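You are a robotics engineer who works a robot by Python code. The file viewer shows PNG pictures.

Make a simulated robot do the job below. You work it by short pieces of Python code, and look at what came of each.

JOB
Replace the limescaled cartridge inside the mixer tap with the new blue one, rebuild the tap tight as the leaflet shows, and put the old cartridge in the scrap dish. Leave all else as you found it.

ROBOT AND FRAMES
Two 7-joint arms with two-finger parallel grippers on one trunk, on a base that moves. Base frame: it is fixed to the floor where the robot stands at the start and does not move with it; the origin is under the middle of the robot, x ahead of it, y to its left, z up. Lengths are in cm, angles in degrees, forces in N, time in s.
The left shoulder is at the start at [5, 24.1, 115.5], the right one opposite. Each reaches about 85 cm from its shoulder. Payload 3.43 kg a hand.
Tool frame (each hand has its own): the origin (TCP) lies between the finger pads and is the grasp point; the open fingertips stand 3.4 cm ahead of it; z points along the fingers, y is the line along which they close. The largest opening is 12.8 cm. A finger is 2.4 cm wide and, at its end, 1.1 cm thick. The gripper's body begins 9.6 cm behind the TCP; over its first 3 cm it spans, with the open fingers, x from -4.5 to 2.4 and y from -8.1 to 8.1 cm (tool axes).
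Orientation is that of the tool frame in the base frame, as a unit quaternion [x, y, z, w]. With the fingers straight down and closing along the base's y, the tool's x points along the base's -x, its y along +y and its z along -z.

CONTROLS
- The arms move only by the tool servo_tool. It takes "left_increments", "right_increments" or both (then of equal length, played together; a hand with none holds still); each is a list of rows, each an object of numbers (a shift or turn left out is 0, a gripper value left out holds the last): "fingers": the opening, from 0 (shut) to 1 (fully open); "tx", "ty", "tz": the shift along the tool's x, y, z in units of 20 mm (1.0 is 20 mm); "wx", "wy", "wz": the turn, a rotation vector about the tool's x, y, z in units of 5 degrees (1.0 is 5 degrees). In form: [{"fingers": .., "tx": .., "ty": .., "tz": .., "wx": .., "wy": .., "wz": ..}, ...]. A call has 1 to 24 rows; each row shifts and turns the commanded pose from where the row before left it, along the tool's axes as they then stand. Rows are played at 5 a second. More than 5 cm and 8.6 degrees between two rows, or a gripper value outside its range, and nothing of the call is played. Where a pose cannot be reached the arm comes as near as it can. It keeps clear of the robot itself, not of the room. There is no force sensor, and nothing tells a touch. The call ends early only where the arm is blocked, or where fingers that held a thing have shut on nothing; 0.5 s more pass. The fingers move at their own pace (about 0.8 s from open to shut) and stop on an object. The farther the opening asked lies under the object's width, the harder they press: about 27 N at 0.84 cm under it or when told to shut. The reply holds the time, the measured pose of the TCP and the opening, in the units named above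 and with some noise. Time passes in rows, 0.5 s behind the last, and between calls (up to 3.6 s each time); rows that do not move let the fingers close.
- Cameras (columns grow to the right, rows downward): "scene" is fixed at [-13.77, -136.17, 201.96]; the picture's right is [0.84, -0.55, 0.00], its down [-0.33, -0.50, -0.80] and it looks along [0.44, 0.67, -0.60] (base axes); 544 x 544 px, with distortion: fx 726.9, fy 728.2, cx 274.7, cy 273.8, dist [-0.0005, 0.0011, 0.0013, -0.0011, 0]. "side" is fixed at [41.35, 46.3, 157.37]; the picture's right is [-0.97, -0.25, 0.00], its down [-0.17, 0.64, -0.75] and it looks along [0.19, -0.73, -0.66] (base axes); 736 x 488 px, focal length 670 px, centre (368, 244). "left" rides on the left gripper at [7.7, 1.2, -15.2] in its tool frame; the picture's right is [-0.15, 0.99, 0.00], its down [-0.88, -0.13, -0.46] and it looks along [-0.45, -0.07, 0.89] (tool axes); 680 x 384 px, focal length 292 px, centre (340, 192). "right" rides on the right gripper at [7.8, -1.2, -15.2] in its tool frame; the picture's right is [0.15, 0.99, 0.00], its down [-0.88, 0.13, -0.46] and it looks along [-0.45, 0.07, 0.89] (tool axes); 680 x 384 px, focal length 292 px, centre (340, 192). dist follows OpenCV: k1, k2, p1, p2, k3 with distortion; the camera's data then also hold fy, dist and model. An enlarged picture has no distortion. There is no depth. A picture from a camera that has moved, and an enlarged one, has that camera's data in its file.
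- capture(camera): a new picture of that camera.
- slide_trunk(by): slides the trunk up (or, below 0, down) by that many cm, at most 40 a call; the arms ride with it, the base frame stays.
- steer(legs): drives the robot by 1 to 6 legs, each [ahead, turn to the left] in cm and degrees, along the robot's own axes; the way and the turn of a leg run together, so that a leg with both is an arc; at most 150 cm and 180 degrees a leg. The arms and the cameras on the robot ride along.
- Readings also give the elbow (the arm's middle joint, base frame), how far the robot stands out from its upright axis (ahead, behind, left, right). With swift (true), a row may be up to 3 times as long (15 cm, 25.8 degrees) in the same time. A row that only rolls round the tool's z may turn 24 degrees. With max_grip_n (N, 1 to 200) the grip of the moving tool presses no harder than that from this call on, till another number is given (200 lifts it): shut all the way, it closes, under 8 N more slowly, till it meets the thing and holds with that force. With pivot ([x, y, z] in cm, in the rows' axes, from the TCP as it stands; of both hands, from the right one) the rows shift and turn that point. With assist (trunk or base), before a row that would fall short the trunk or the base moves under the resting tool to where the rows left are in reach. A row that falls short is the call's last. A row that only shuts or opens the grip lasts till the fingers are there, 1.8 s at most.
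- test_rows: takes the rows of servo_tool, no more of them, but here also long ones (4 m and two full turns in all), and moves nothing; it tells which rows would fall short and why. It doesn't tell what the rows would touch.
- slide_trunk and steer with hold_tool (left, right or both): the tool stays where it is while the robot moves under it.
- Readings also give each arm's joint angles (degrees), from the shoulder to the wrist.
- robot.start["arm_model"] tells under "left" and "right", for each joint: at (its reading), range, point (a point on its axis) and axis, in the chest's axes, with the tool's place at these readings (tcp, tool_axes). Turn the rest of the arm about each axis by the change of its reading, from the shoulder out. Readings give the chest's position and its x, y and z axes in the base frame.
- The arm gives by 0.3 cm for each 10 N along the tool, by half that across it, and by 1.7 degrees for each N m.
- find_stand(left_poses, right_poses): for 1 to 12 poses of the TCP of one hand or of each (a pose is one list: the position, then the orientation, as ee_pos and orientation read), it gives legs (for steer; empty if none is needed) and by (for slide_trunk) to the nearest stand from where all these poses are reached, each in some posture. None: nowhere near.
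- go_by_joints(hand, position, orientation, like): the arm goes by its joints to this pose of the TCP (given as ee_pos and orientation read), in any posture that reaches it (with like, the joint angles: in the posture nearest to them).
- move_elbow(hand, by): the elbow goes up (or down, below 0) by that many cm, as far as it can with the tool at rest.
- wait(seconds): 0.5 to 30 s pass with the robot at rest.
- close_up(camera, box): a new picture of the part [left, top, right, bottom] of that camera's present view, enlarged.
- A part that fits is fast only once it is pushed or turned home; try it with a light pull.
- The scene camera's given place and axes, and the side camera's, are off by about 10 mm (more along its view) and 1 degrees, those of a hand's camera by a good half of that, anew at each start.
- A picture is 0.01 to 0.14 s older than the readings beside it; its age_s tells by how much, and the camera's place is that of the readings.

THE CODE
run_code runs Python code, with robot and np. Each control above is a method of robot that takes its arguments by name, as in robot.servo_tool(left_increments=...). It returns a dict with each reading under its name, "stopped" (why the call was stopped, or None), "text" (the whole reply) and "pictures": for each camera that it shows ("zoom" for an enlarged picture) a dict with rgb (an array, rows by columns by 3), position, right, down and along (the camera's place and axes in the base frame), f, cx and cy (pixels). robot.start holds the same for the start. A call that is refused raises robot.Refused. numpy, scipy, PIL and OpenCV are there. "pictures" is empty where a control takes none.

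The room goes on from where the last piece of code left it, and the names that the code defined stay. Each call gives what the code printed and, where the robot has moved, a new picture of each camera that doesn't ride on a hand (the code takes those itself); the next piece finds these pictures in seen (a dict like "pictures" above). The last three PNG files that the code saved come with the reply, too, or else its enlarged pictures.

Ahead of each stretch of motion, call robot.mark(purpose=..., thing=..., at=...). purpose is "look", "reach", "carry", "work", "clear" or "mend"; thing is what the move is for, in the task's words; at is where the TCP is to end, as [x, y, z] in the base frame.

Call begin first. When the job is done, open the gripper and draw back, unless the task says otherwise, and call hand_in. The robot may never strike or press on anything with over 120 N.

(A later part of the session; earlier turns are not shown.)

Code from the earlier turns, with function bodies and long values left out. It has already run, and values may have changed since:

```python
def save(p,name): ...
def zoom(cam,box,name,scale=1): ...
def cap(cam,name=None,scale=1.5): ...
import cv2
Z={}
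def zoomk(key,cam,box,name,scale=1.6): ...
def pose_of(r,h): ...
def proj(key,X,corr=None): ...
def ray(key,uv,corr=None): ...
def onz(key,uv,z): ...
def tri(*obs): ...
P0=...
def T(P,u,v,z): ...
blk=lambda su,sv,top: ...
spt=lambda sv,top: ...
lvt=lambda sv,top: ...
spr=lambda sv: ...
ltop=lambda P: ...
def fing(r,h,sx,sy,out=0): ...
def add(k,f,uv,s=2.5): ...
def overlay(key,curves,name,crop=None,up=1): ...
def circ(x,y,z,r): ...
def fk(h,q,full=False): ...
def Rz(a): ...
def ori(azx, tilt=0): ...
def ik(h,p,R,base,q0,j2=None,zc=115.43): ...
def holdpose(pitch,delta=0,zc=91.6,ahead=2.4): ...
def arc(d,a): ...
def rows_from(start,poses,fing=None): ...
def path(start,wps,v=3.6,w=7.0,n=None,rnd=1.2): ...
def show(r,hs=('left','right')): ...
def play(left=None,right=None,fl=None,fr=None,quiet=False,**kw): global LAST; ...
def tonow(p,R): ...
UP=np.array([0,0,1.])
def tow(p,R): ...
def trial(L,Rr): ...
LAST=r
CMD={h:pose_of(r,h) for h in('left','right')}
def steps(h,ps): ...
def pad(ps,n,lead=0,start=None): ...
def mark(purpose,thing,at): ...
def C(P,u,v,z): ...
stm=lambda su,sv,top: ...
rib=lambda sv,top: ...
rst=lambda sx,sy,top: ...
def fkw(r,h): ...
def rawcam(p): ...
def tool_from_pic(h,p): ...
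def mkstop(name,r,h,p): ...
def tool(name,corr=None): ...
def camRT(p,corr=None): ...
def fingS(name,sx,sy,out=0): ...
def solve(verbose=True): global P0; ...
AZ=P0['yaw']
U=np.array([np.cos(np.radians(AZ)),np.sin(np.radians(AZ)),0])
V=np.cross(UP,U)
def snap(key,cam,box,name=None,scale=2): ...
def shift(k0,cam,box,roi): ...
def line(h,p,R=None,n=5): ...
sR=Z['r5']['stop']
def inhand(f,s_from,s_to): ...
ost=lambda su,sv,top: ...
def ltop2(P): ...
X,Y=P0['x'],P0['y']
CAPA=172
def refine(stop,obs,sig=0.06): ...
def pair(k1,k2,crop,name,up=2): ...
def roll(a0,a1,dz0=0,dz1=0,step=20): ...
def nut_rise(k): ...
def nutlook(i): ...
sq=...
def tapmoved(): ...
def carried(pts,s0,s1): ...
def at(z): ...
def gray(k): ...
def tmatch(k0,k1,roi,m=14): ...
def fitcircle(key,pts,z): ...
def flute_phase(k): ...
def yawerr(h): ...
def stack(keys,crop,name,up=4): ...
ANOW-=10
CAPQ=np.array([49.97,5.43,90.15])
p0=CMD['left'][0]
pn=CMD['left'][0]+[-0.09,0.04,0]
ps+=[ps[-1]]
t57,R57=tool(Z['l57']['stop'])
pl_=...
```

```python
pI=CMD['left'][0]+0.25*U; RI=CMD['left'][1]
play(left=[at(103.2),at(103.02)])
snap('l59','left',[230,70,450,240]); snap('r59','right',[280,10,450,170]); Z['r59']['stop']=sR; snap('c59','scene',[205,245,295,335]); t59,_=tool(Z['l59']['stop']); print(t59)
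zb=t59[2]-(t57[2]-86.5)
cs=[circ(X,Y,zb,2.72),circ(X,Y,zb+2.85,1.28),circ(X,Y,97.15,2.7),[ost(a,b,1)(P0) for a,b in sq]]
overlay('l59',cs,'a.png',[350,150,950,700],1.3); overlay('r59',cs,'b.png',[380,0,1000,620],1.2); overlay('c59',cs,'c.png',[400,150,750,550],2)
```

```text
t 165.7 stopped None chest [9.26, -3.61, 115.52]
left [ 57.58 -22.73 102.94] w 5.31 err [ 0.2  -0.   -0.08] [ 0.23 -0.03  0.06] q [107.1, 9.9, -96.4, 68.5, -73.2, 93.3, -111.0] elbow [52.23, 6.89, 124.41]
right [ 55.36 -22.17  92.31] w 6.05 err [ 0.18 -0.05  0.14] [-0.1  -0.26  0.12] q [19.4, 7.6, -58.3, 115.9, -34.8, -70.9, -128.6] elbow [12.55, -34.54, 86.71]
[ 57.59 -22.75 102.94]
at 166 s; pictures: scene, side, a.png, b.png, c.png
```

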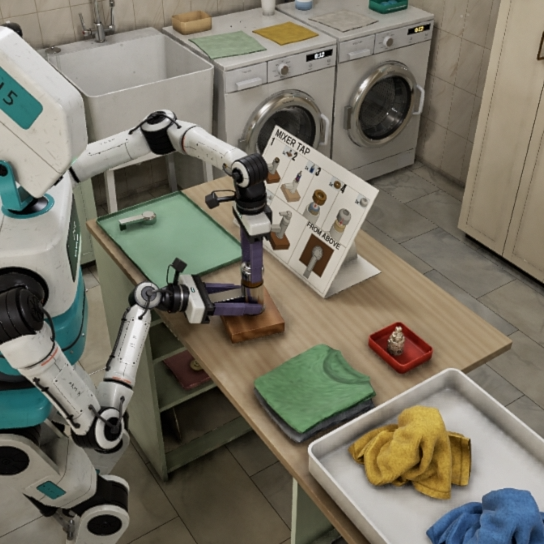

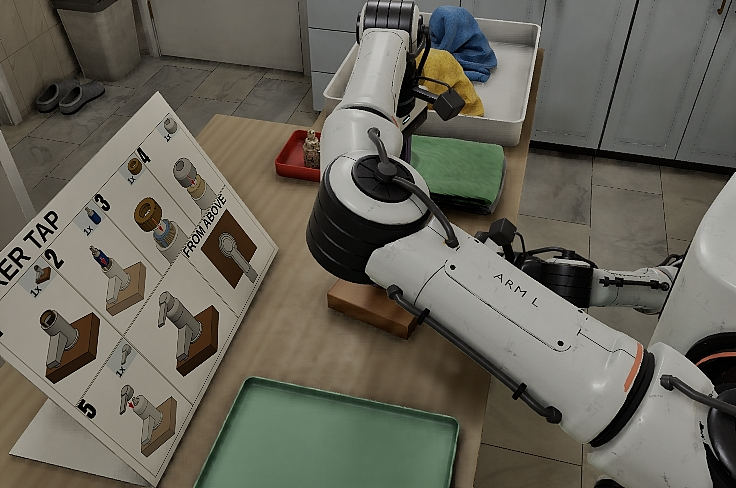

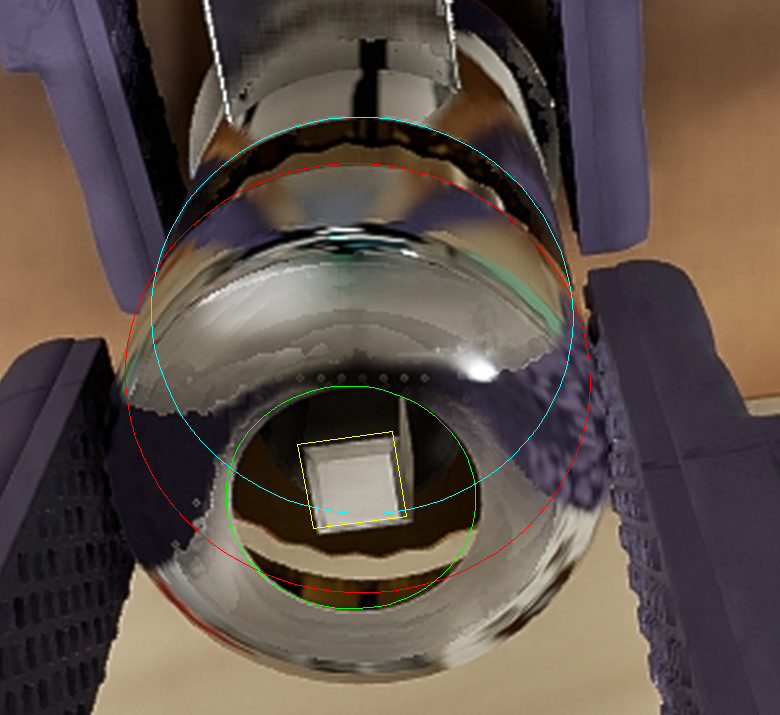

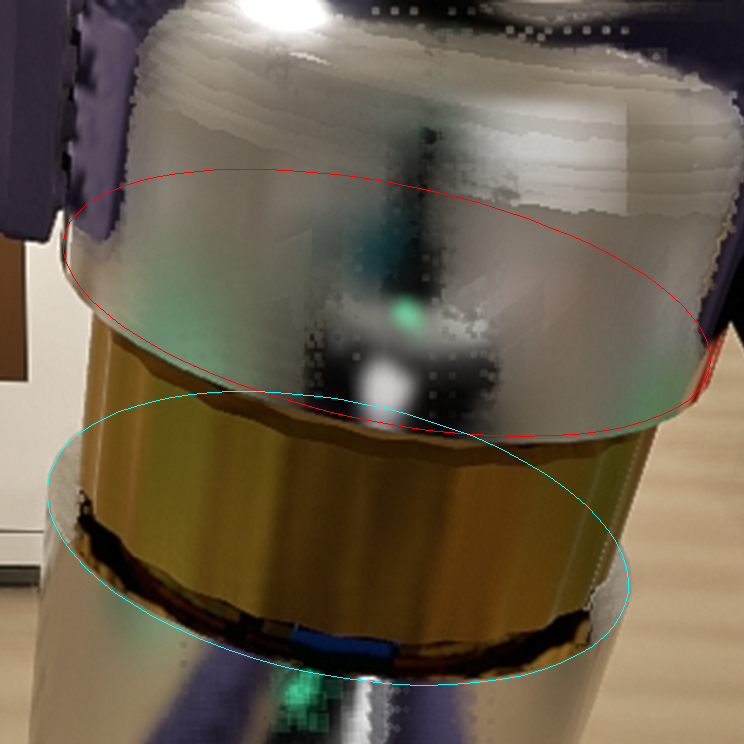

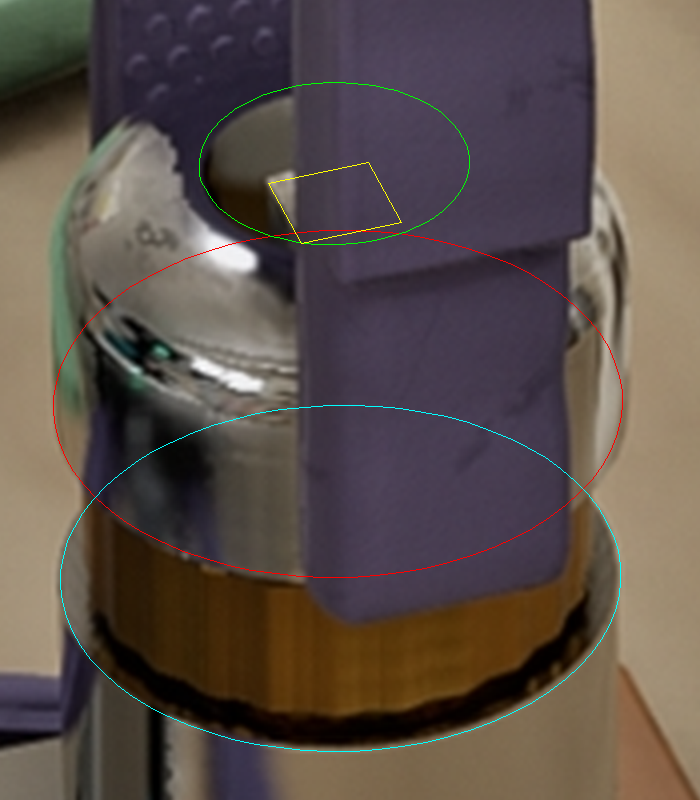

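```python
mark('work','dome cap',(X,Y,100.8))
pI=pI+0.02*V
play(left=[at(z) for z in(102.8,102.5,102.1,101.7,101.35,101.1,100.92)])
snap('l60','left',[230,70,450,240]); snap('r60','right',[280,10,450,170]); t60,_=tool(Z['l60']['stop']); print(t60)
if t60[2]<101.35 and not LAST['stopped']:
    play(left=[at(z) for z in(100.65,100.35,100.1)])
    snap('l61','left',[230,70,450,240]); snap('r61','right',[280,10,450,170]); snap('r61w','right',[200,0,520,250]); print(tool(Z['l61']['stop'])[0])
    pair('r60','r61',(190,20,500,310),'a.png',2); pair('r9','r61w',(250,0,460,220),'b.png',3)
else: pair('r59','r60',(190,20,500,310),'a.png',2)
```

```text
t 167.2 stopped None chest [9.25, -3.59, 115.53]
left [ 57.49 -22.66 101.14] w 5.31 err [0.11 0.09 0.22] [ 0.23 -0.03  0.17] q [105.4, 10.4, -97.1, 70.2, -74.4, 91.4, -110.0] elbow [52.58, 6.74, 123.74]
right [ 55.36 -22.17  92.31] w 6.05 err [ 0.18 -0.05  0.14] [-0.1  -0.26  0.12] q [19.4, 7.6, -58.3, 115.9, -34.8, -70.8, -128.6] elbow [12.46, -34.55, 86.5]
[ 57.44 -22.69 101.07]
t 168.0 stopped None chest [9.19, -3.55, 115.55]
left [ 57.53 -22.58 101.05] w 5.31 err [0.15 0.17 0.95] [ 0.2  -0.26  0.17] q [105.3, 10.3, -97.1, 70.2, -74.7, 91.2, -110.0] elbow [52.38, 6.9, 123.4]
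right [ 55.36 -22.17  92.31] w 6.05 err [ 0.18 -0.05  0.14] [-0.1  -0.26  0.12] q [19.4, 7.6, -58.2, 115.8, -34.7, -70.7, -128.5] elbow [12.46, -34.55, 86.5]
[ 57.54 -22.74 101.02]
at 168 s; pictures: scene, side, a.png, b.png
```

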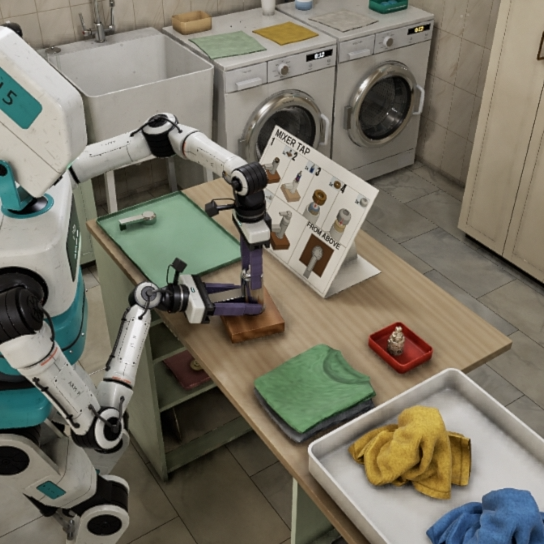

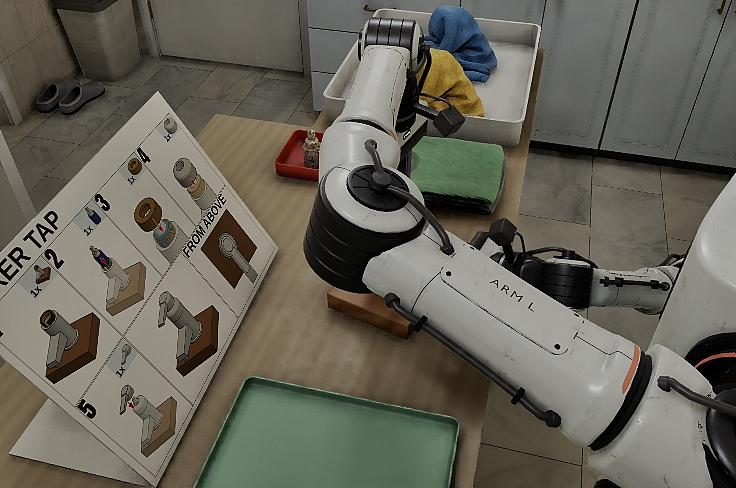

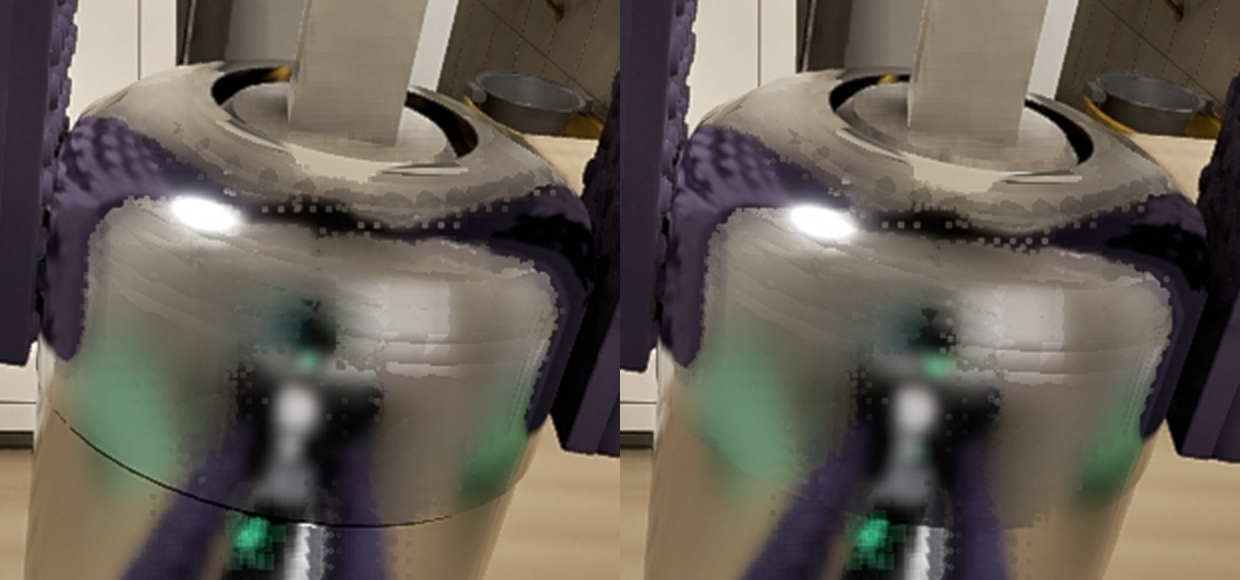

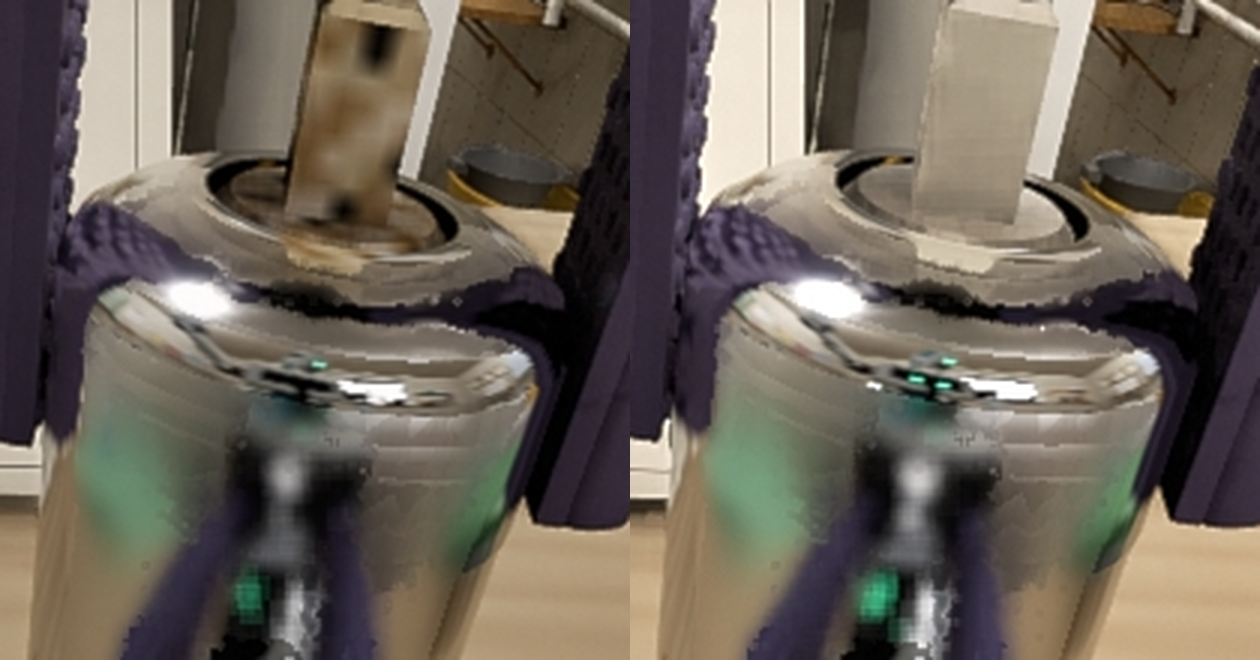

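```python
play(left=[at(z) for z in(100.5,100.85,101.08,101.2)])
snap('l62','left',[230,70,450,240]); snap('r62','right',[280,10,450,170]); print(tool(Z['l62']['stop'])[0])
print('cap',tmatch('r61','r62',(260,45,335,100)),'finger',tmatch('r61','r62',(160,170,215,215)),'stem',tmatch('r61','r62',(335,15,405,60)))
pair('r61','r62',(190,20,500,310),'a.png',2)
```

```text
t 169.0 stopped None chest [9.29, -3.61, 115.5]
left [ 57.53 -22.58 101.06] w 5.31 err [ 0.15  0.17 -0.14] [ 0.2  -0.26  0.17] q [105.4, 10.5, -97.1, 70.4, -74.6, 91.3, -109.9] elbow [52.75, 6.92, 123.31]
right [ 55.36 -22.17  92.31] w 6.05 err [ 0.18 -0.05  0.14] [-0.1  -0.26  0.12] q [19.4, 7.6, -58.3, 116.0, -34.8, -70.9, -128.6] elbow [12.89, -34.59, 86.35]
[ 57.57 -22.71 101.01]
cap (0.0, 0.0, 0.997) finger (0.0, -0.25, 0.998) stem (0.0, 0.0, 0.977)
at 169 s; pictures: scene, side, a.png
```

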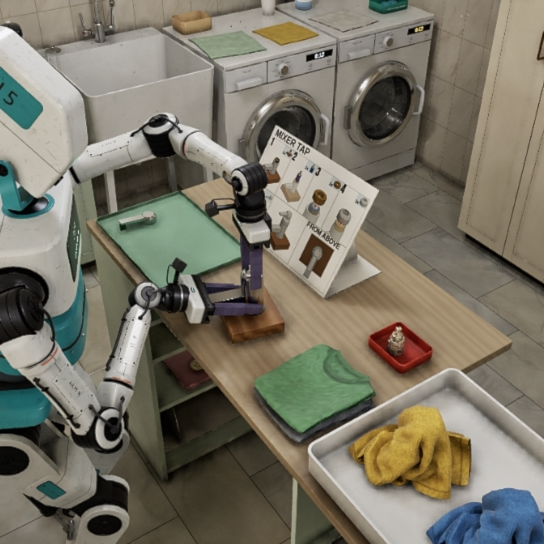

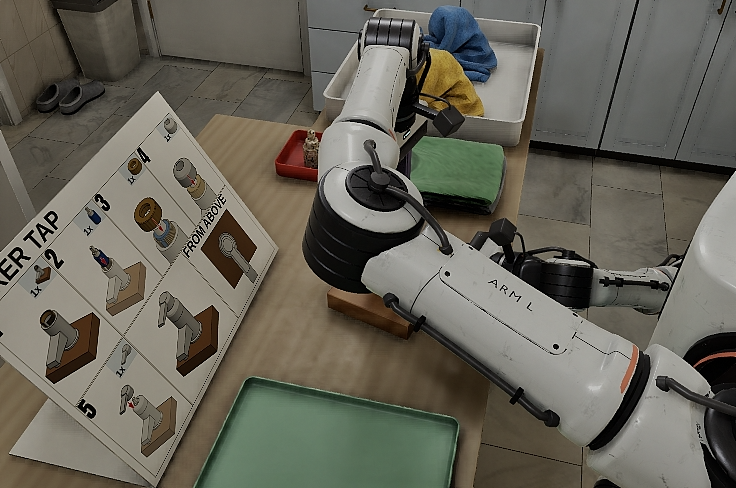

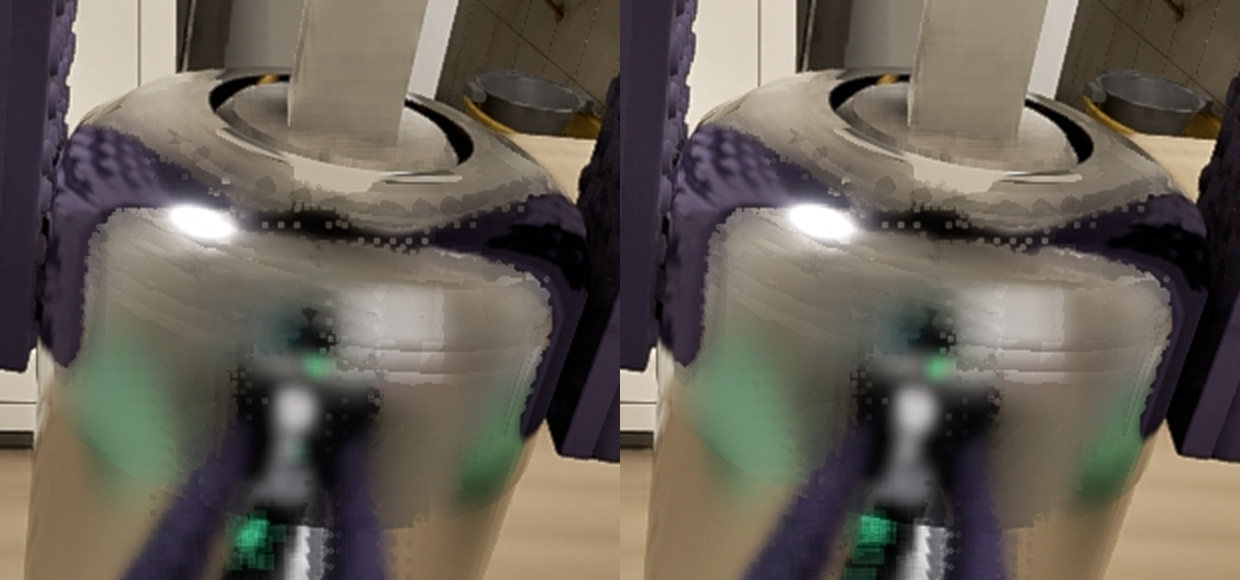

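```python
def edges(k):
    g=np.asarray(Z[k]['rgb']).astype('float32'); g=cv2.GaussianBlur(g,(0,0),0.8)
    e=np.sqrt((cv2.Sobel(g,cv2.CV_32F,1,0)**2+cv2.Sobel(g,cv2.CV_32F,0,1)**2).sum(2)); return np.minimum(e,150)
def ematch(k0,k1,roi,m=6):
    a,b=edges(k0),edges(k1); u=8
    t=cv2.resize(a[roi[1]:roi[3],roi[0]:roi[2]],None,fx=u,fy=u,interpolation=cv2.INTER_CUBIC)
    x0,y0=max(roi[0]-m,0),max(roi[1]-m,0)
    s=cv2.resize(b[y0:roi[3]+m,x0:roi[2]+m],None,fx=u,fy=u,interpolation=cv2.INTER_CUBIC)
    r=cv2.matchTemplate(s,t,cv2.TM_CCOEFF_NORMED); _,v,_,l=cv2.minMaxLoc(r); return (l[0]/u+x0-roi[0],l[1]/u+y0-roi[1],round(v,2))
print('old')
for k in('r15','r16','r19','r22','r23','r27'): print(k,ematch('r11',k,(335,20,395,115)),ematch('r11',k,(340,272,420,290)))
for k in('s5','s27'): print(k,ematch('s11',k,(340,50,412,100)),ematch('s11',k,(250,250,275,330)),ematch('s11',k,(420,370,500,420)))
print('new')
for k in('r43','r47','r48','r49','r50','r54','r56','r60','r61','r62'): print(k,ematch('r44',k,(330,20,400,98)),ematch('r44',k,(340,272,420,290)))
print('s56',ematch('s44','s56',(340,50,412,100)),ematch('s44','s56',(252,200,275,270)))
pair('s11','s27',(240,30,510,330),'a.png',3)
pair('c29','c31',(200,100,370,280),'b.png',4)
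```

```text
old
r15 (0.0, -0.125, 0.91) (0.125, 0.25, 0.8)
r16 (0.0, -0.875, 0.8) (0.25, -0.25, 0.71)
r19 (0.0, -0.25, 0.8) (0.125, 0.0, 0.56)
r22 (-0.125, -0.375, 0.8) (0.125, 0.125, 0.56)
r23 (0.125, -0.25, 0.79) (0.0, -0.125, 0.64)
r27 (0.0, -0.375, 0.98) (0.0, 0.125, 0.73)
s5 (0.0, -0.875, 0.91) (0.0, -1.125, 0.74) (0.25, -1.0, 0.94)
s27 (-0.25, -0.25, 0.98) (-0.375, -0.25, 0.87) (0.0, -0.5, 0.96)
new
r43 (-0.125, 0.0, 0.7) (0.125, 0.0, 0.97)
r47 (-0.75, -0.375, 0.86) (0.125, 0.0, 0.81)
r48 (-0.375, -0.25, 0.86) (0.0, -0.125, 0.78)
r49 (-0.375, -0.25, 0.85) (0.0, 0.0, 0.66)
r50 (-0.25, -0.25, 0.83) (-0.125, 0.25, 0.51)
r54 (-0.75, 0.125, 0.8) (0.125, 0.0, 0.73)
r56 (-0.875, 0.0, 0.97) (-0.125, 0.0, 0.74)
r60 (-0.375, -0.375, 0.62) (0.0, 0.25, 0.71)
r61 (-0.5, -0.25, 0.56) (0.0, 1.5, 0.54)
r62 (0.25, -4.25, 0.56) (0.375, 1.375, 0.5)
s56 (-0.5, 0.5, 0.98) (0.0, -0.125, 0.56)
at 169 s; pictures: a.png, b.png
```

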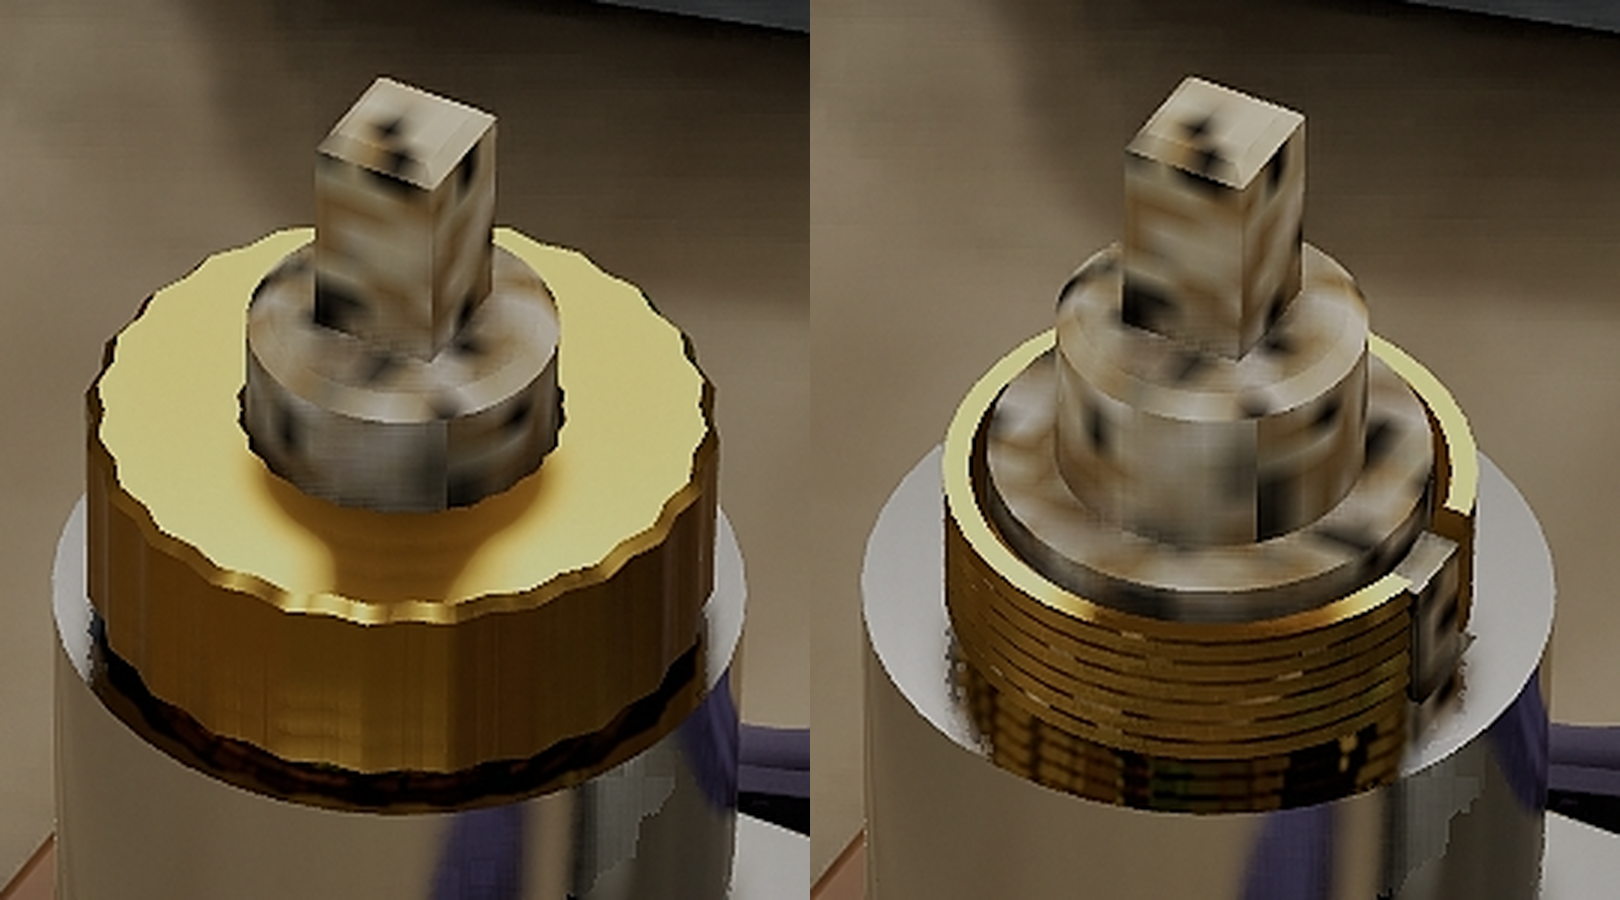

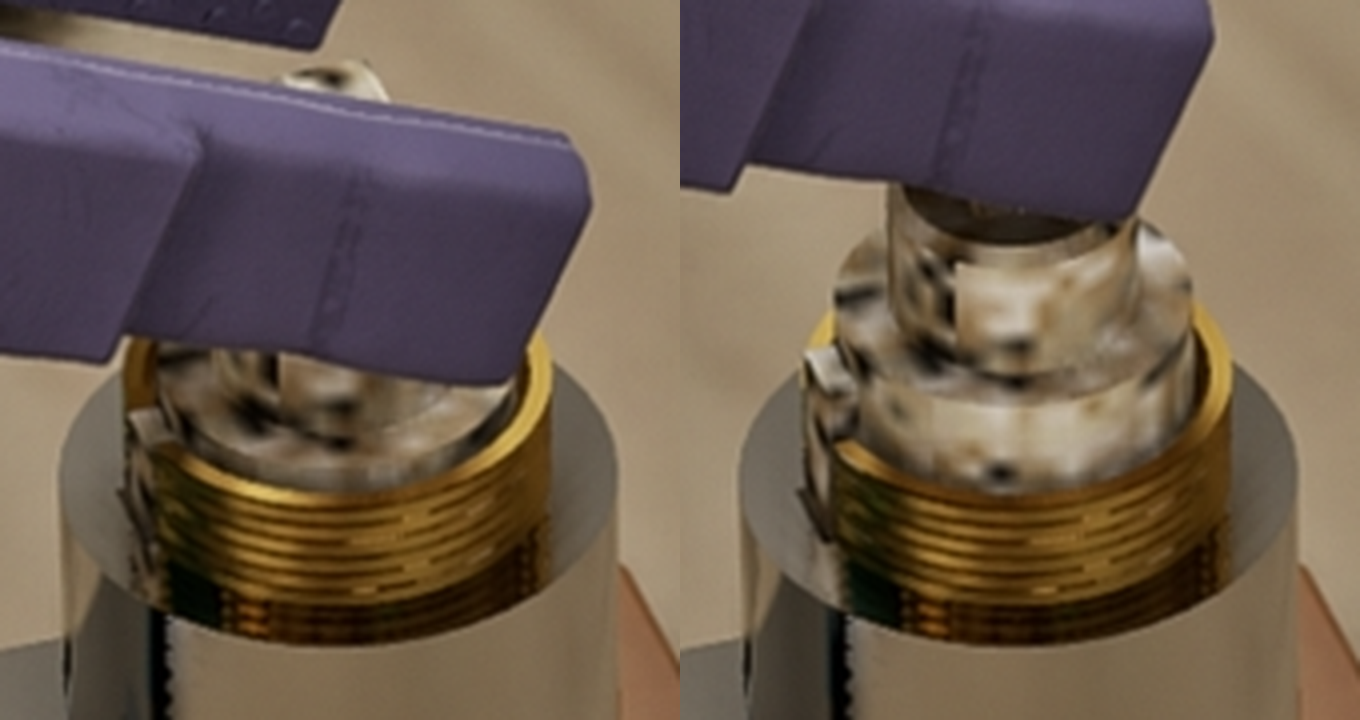

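```python
mark('clear','dome cap',(X,Y,106))
play(left=[at(101.06)],fl=7.4,quiet=True)
LEVQ=np.array([55.2,28.58,90.4]); LA=177.6
mark('reach','tap lever',LEVQ)
p0=CMD['left'][0]
pl_=path(CMD['left'],[(p0+UP*6.3,ori(AZ)),((56,5,102),ori(173)),(LEVQ+UP*6.5,ori(LA)),(LEVQ+UP*2.8,ori(LA))],rnd=1.5,n=21)
print(steps('left',pl_))
play(left=pl_,fl=[7.4]*6+[6.4]*15)
snap('l63','left',[200,0,480,260]); s63=Z['l63']['stop']; print(tool(s63)[0])
def lever_pts(x,y,yaw,dz):
    P=dict(P0,x=x,y=y,yaw=yaw); o=np.array([0,0,dz])
    c=T(P,P0['tu'],0,P0['top']+dz)
    return [[T(P,1.6,P['lw'],102.6)+o,lvt(1,1)(P)+o,lvt(-1,1)(P)+o,T(P,1.6,-P['lw'],102.6)+o],circ(*c,1.6)]
overlay('l63',lever_pts(55.2,28.58,LA,-13.55),'a.png',[400,0,900,700],1.5)
snap('r63','right',[290,0,440,110],'b.png',1.5); snap('s63','side',[340,195,430,277]); snap('c63','scene',[205,245,295,335]); pair('s5','s63',(240,30,510,330),'c.png',3)
```

```text
(np.float64(3.4208380178345705), np.float64(0.8838510103624211))
t 174.4 stopped None chest [9.26, -3.61, 115.53]
left [55.43 28.72 93.29] w 6.44 err [0.23 0.14 0.09] [ 0.    0.11 -0.01] q [110.0, 105.6, -103.4, 120.0, -91.5, 97.9, -142.4] elbow [31.5, 46.23, 112.99]
right [ 55.36 -22.18  92.31] w 6.05 err [ 0.18 -0.06  0.14] [-0.08 -0.27  0.28] q [19.4, 7.7, -58.2, 115.9, -34.7, -70.8, -128.6] elbow [12.9, -34.66, 86.73]
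[55.43 28.6  93.28]
at 174 s; pictures: scene, side, a.png, b.png, c.png
```

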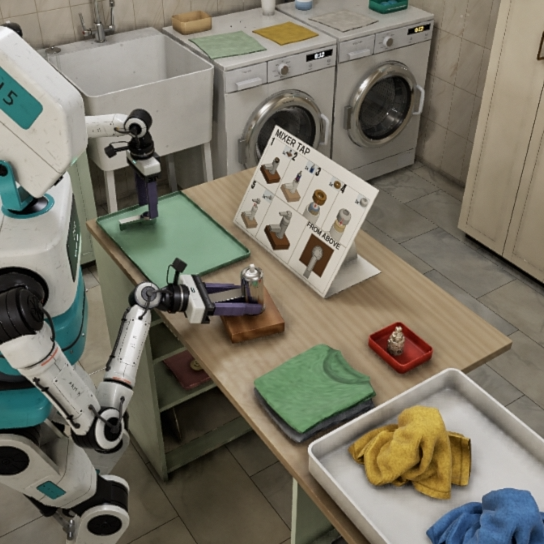

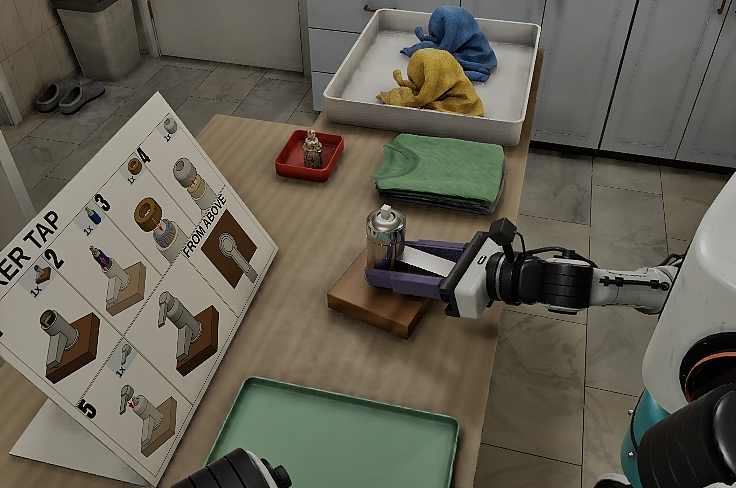

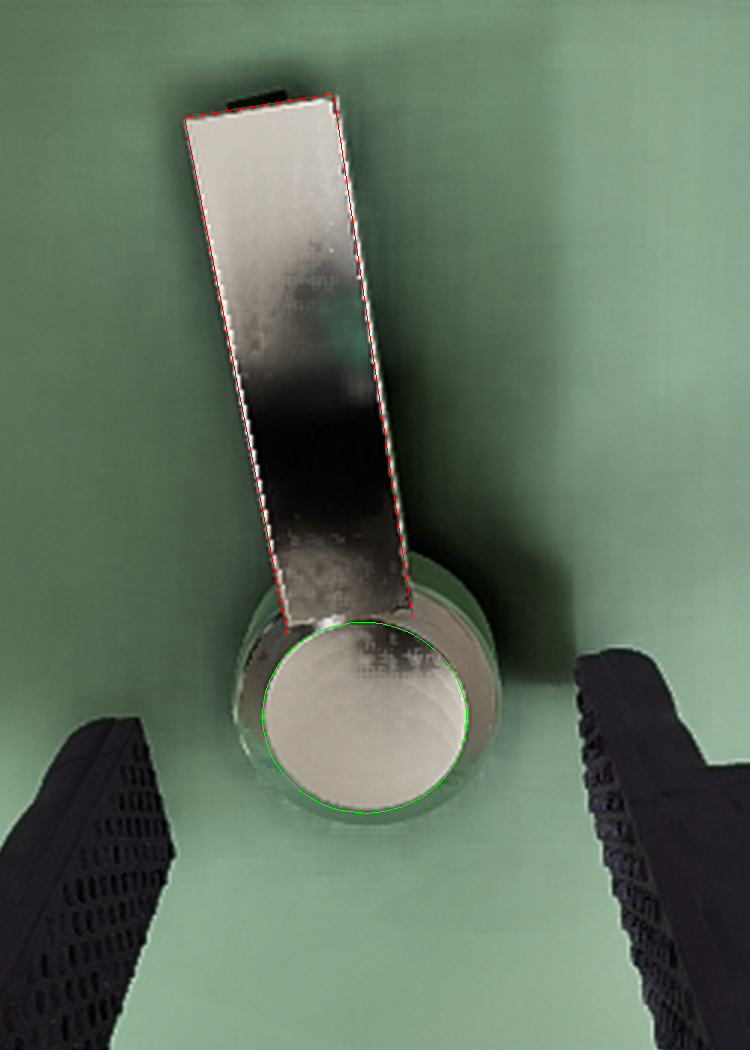

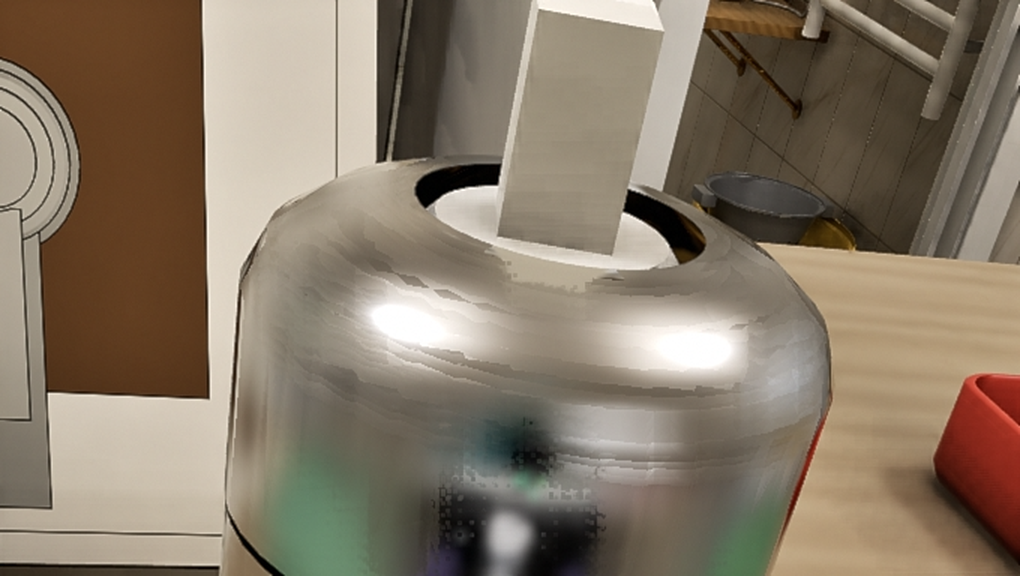

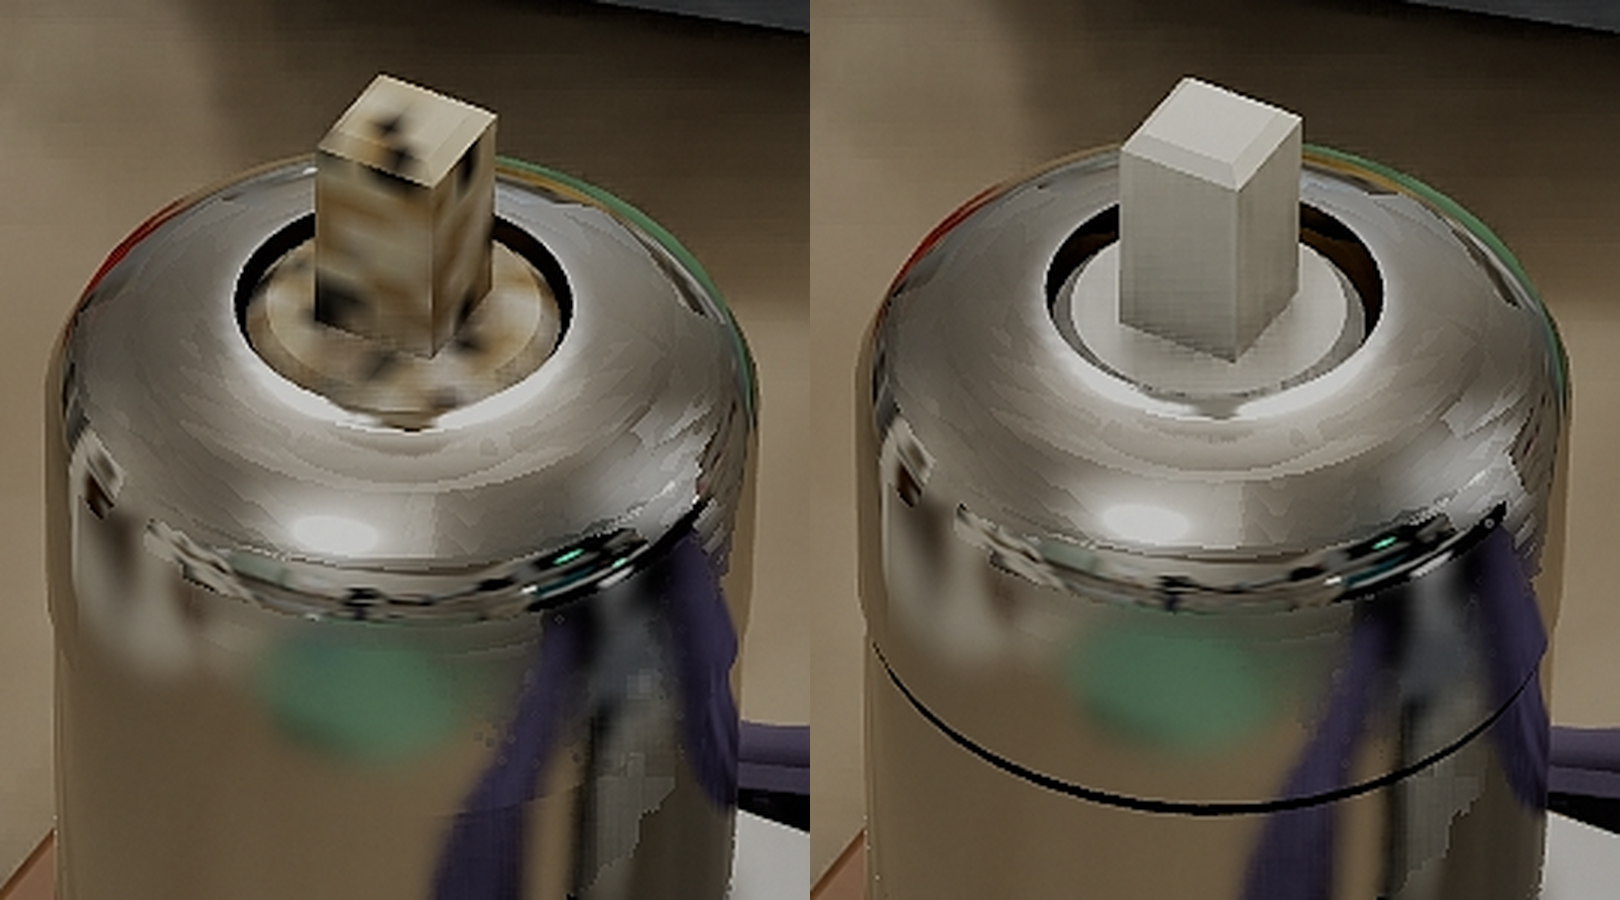

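```python
mark('mend','dome cap',(X,Y,101.0))
p0=CMD['left'][0]
pl_=path(CMD['left'],[(p0+UP*3.5+[0,-0.5,0],ori(LA)),((56,5,102.5),ori(173)),((X-0.1,Y,107.8),ori(AZ)),((X-0.1,Y,101.05),ori(AZ))],rnd=1.5,n=22)
print(steps('left',pl_),[p for p,_ in pl_[:3]],[p for p,_ in pl_[-7:]])
play(left=pl_,fl=7.4)
snap('l64','left',[230,70,450,240]); snap('r64','right',[280,10,450,170]); t64,_=tool(Z['l64']['stop']); print(t64)
overlay('l64',[circ(X,Y,100.1,1.28),circ(X,Y,97.15,2.7),circ(*t64[:2],100.1,1.28)],'a.png',[350,150,950,700],1.5)
```

```text
(np.float64(3.242922047393377), np.float64(0.8367629537726874)) [array([55.2 , 28.46, 93.99]), array([55.21, 27.99, 95.69]), array([55.27, 25.97, 97.19])] [array([ 57.1 , -15.09, 106.33]), array([ 57.28, -18.28, 106.94]), array([ 57.45, -21.33, 107.39]), array([ 57.52, -22.73, 105.84]), array([ 57.53, -22.79, 103.28]), array([ 57.53, -22.79, 101.66]), array([ 57.53, -22.79, 101.05])]
t 179.2 stopped None chest [9.26, -3.61, 115.53]
left [ 57.43 -22.88 100.96] w 7.4 err [-0.1  -0.09 -0.09] [ 0.1  -0.13 -0.05] q [105.1, 10.3, -96.4, 70.2, -75.0, 91.6, -110.1] elbow [52.62, 6.7, 123.18]
right [ 55.37 -22.17  92.31] w 6.05 err [ 0.19 -0.05  0.14] [-0.1  -0.26  0.12] q [19.4, 7.6, -58.3, 115.9, -34.8, -70.8, -128.6] elbow [12.74, -34.66, 86.56]
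[ 57.42 -22.91 101.07]
at 179 s; pictures: scene, side, a.png
```

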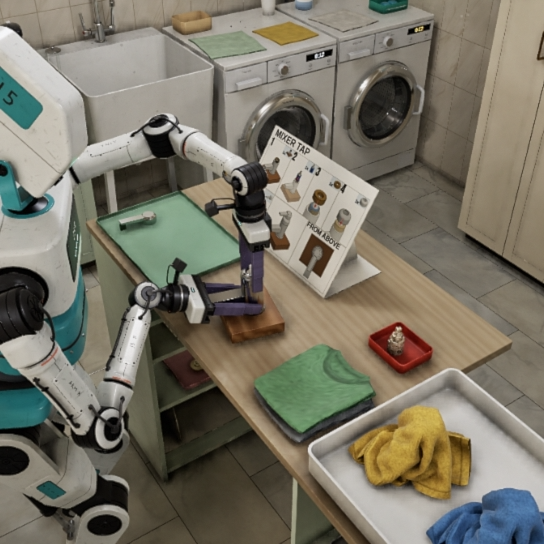

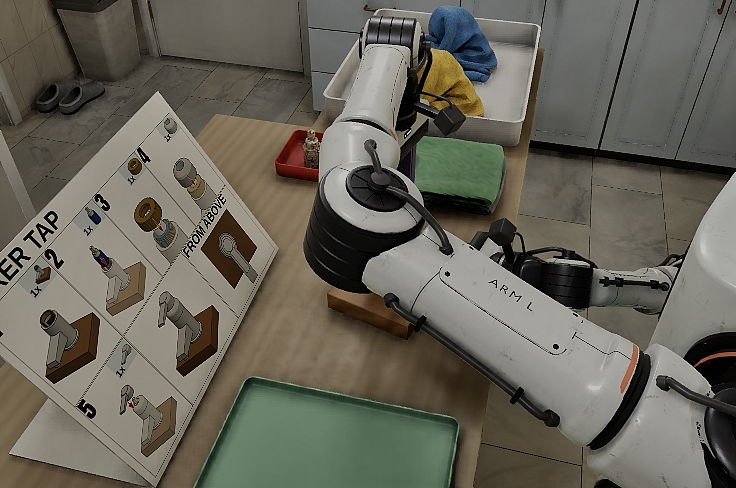

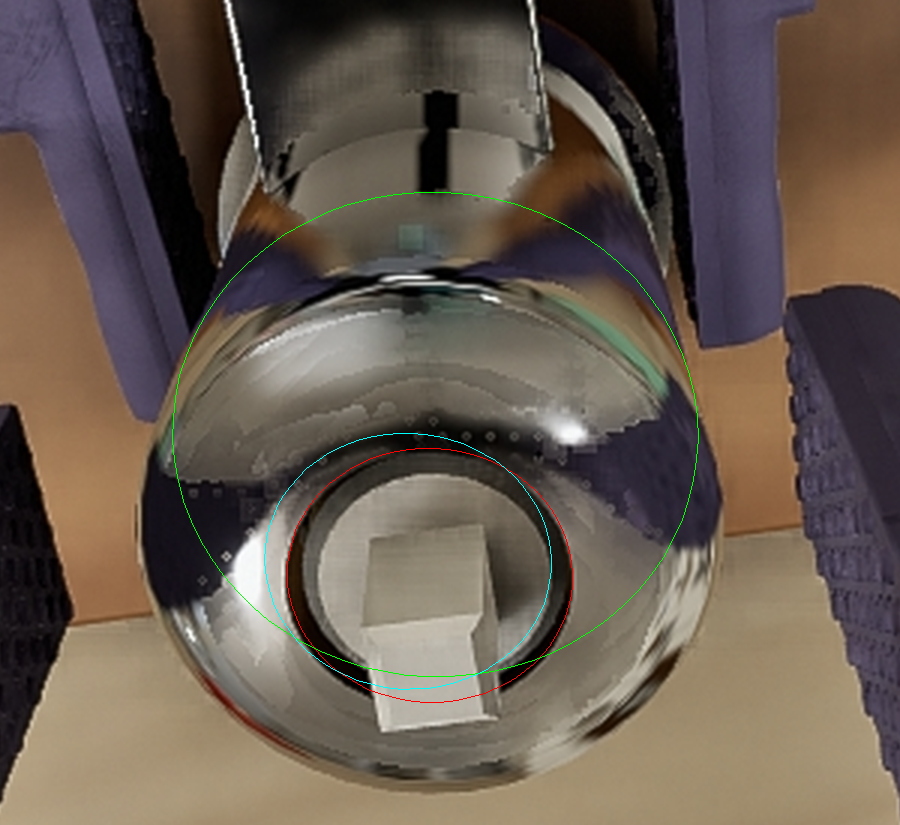

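```python
pI=CMD['left'][0]+[0.19,0.11,0]; RI=CMD['left'][1]
play(left=[at(101.05),at(101.05),at(101.05)],fl=[6.4,6.4,0])
snap('l65','left',[230,70,450,240]); snap('r65','right',[280,10,450,170]); print(tool(Z['l65']['stop'])[0])
for k in('r60','r62','r64','r65'): print(k,'cap',ematch('r61',k,(260,45,335,100),10))
play(left=[at(z) for z in(101.4,102.0,102.6,103.05)])
snap('l66','left',[230,70,450,240]); snap('r66','right',[280,10,450,170]); Z['r66']['stop']=sR; snap('c66','scene',[205,245,295,335]); t66,_=tool(Z['l66']['stop']); print(t66)
zb=t66[2]-(101.05-97.25)
cs=[circ(X,Y,zb,2.72),circ(X,Y,zb+2.85,1.28),circ(X,Y,97.15,2.7)]
overlay('l66',cs,'a.png',[350,150,950,700],1.3); overlay('r66',cs,'b.png',[380,0,1000,620],1.2); overlay('c66',cs,'c.png',[400,150,750,550],2)
```

```text
t 180.7 stopped None chest [9.26, -3.61, 115.53]
left [ 57.59 -22.73 100.95] w 5.29 err [-0.13 -0.05 -0.1 ] [ 0.1  -0.13 -0.05] q [105.1, 10.5, -96.4, 70.1, -75.1, 91.7, -110.4] elbow [52.28, 6.72, 123.42]
right [ 55.37 -22.17  92.31] w 6.05 err [ 0.19 -0.05  0.14] [-0.1  -0.26  0.12] q [19.4, 7.6, -58.3, 115.9, -34.8, -70.8, -128.6] elbow [12.74, -34.66, 86.56]
[ 57.65 -22.76 101.07]
r60 cap (0.875, -4.0, 0.71)
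r62 cap (0.0, -0.125, 0.98)
r64 cap (1.375, -6.625, 0.6)
r65 cap (0.875, -8.125, 0.65)
t 181.9 stopped None chest [9.26, -3.61, 115.53]
left [ 57.62 -22.72 103.16] w 5.29 err [-0.1  -0.04  0.11] [ 0.    0.   -0.05] q [106.6, 10.1, -95.4, 68.4, -74.0, 93.8, -111.3] elbow [52.19, 6.65, 124.01]
right [ 55.37 -22.17  92.31] w 6.05 err [ 0.19 -0.05  0.14] [-0.1  -0.26  0.12] q [19.4, 7.6, -58.3, 115.9, -34.8, -70.8, -128.6] elbow [12.74, -34.66, 86.56]
[ 57.72 -22.75 103.1 ]
at 182 s; pictures: scene, side, a.png, b.png, c.png
```

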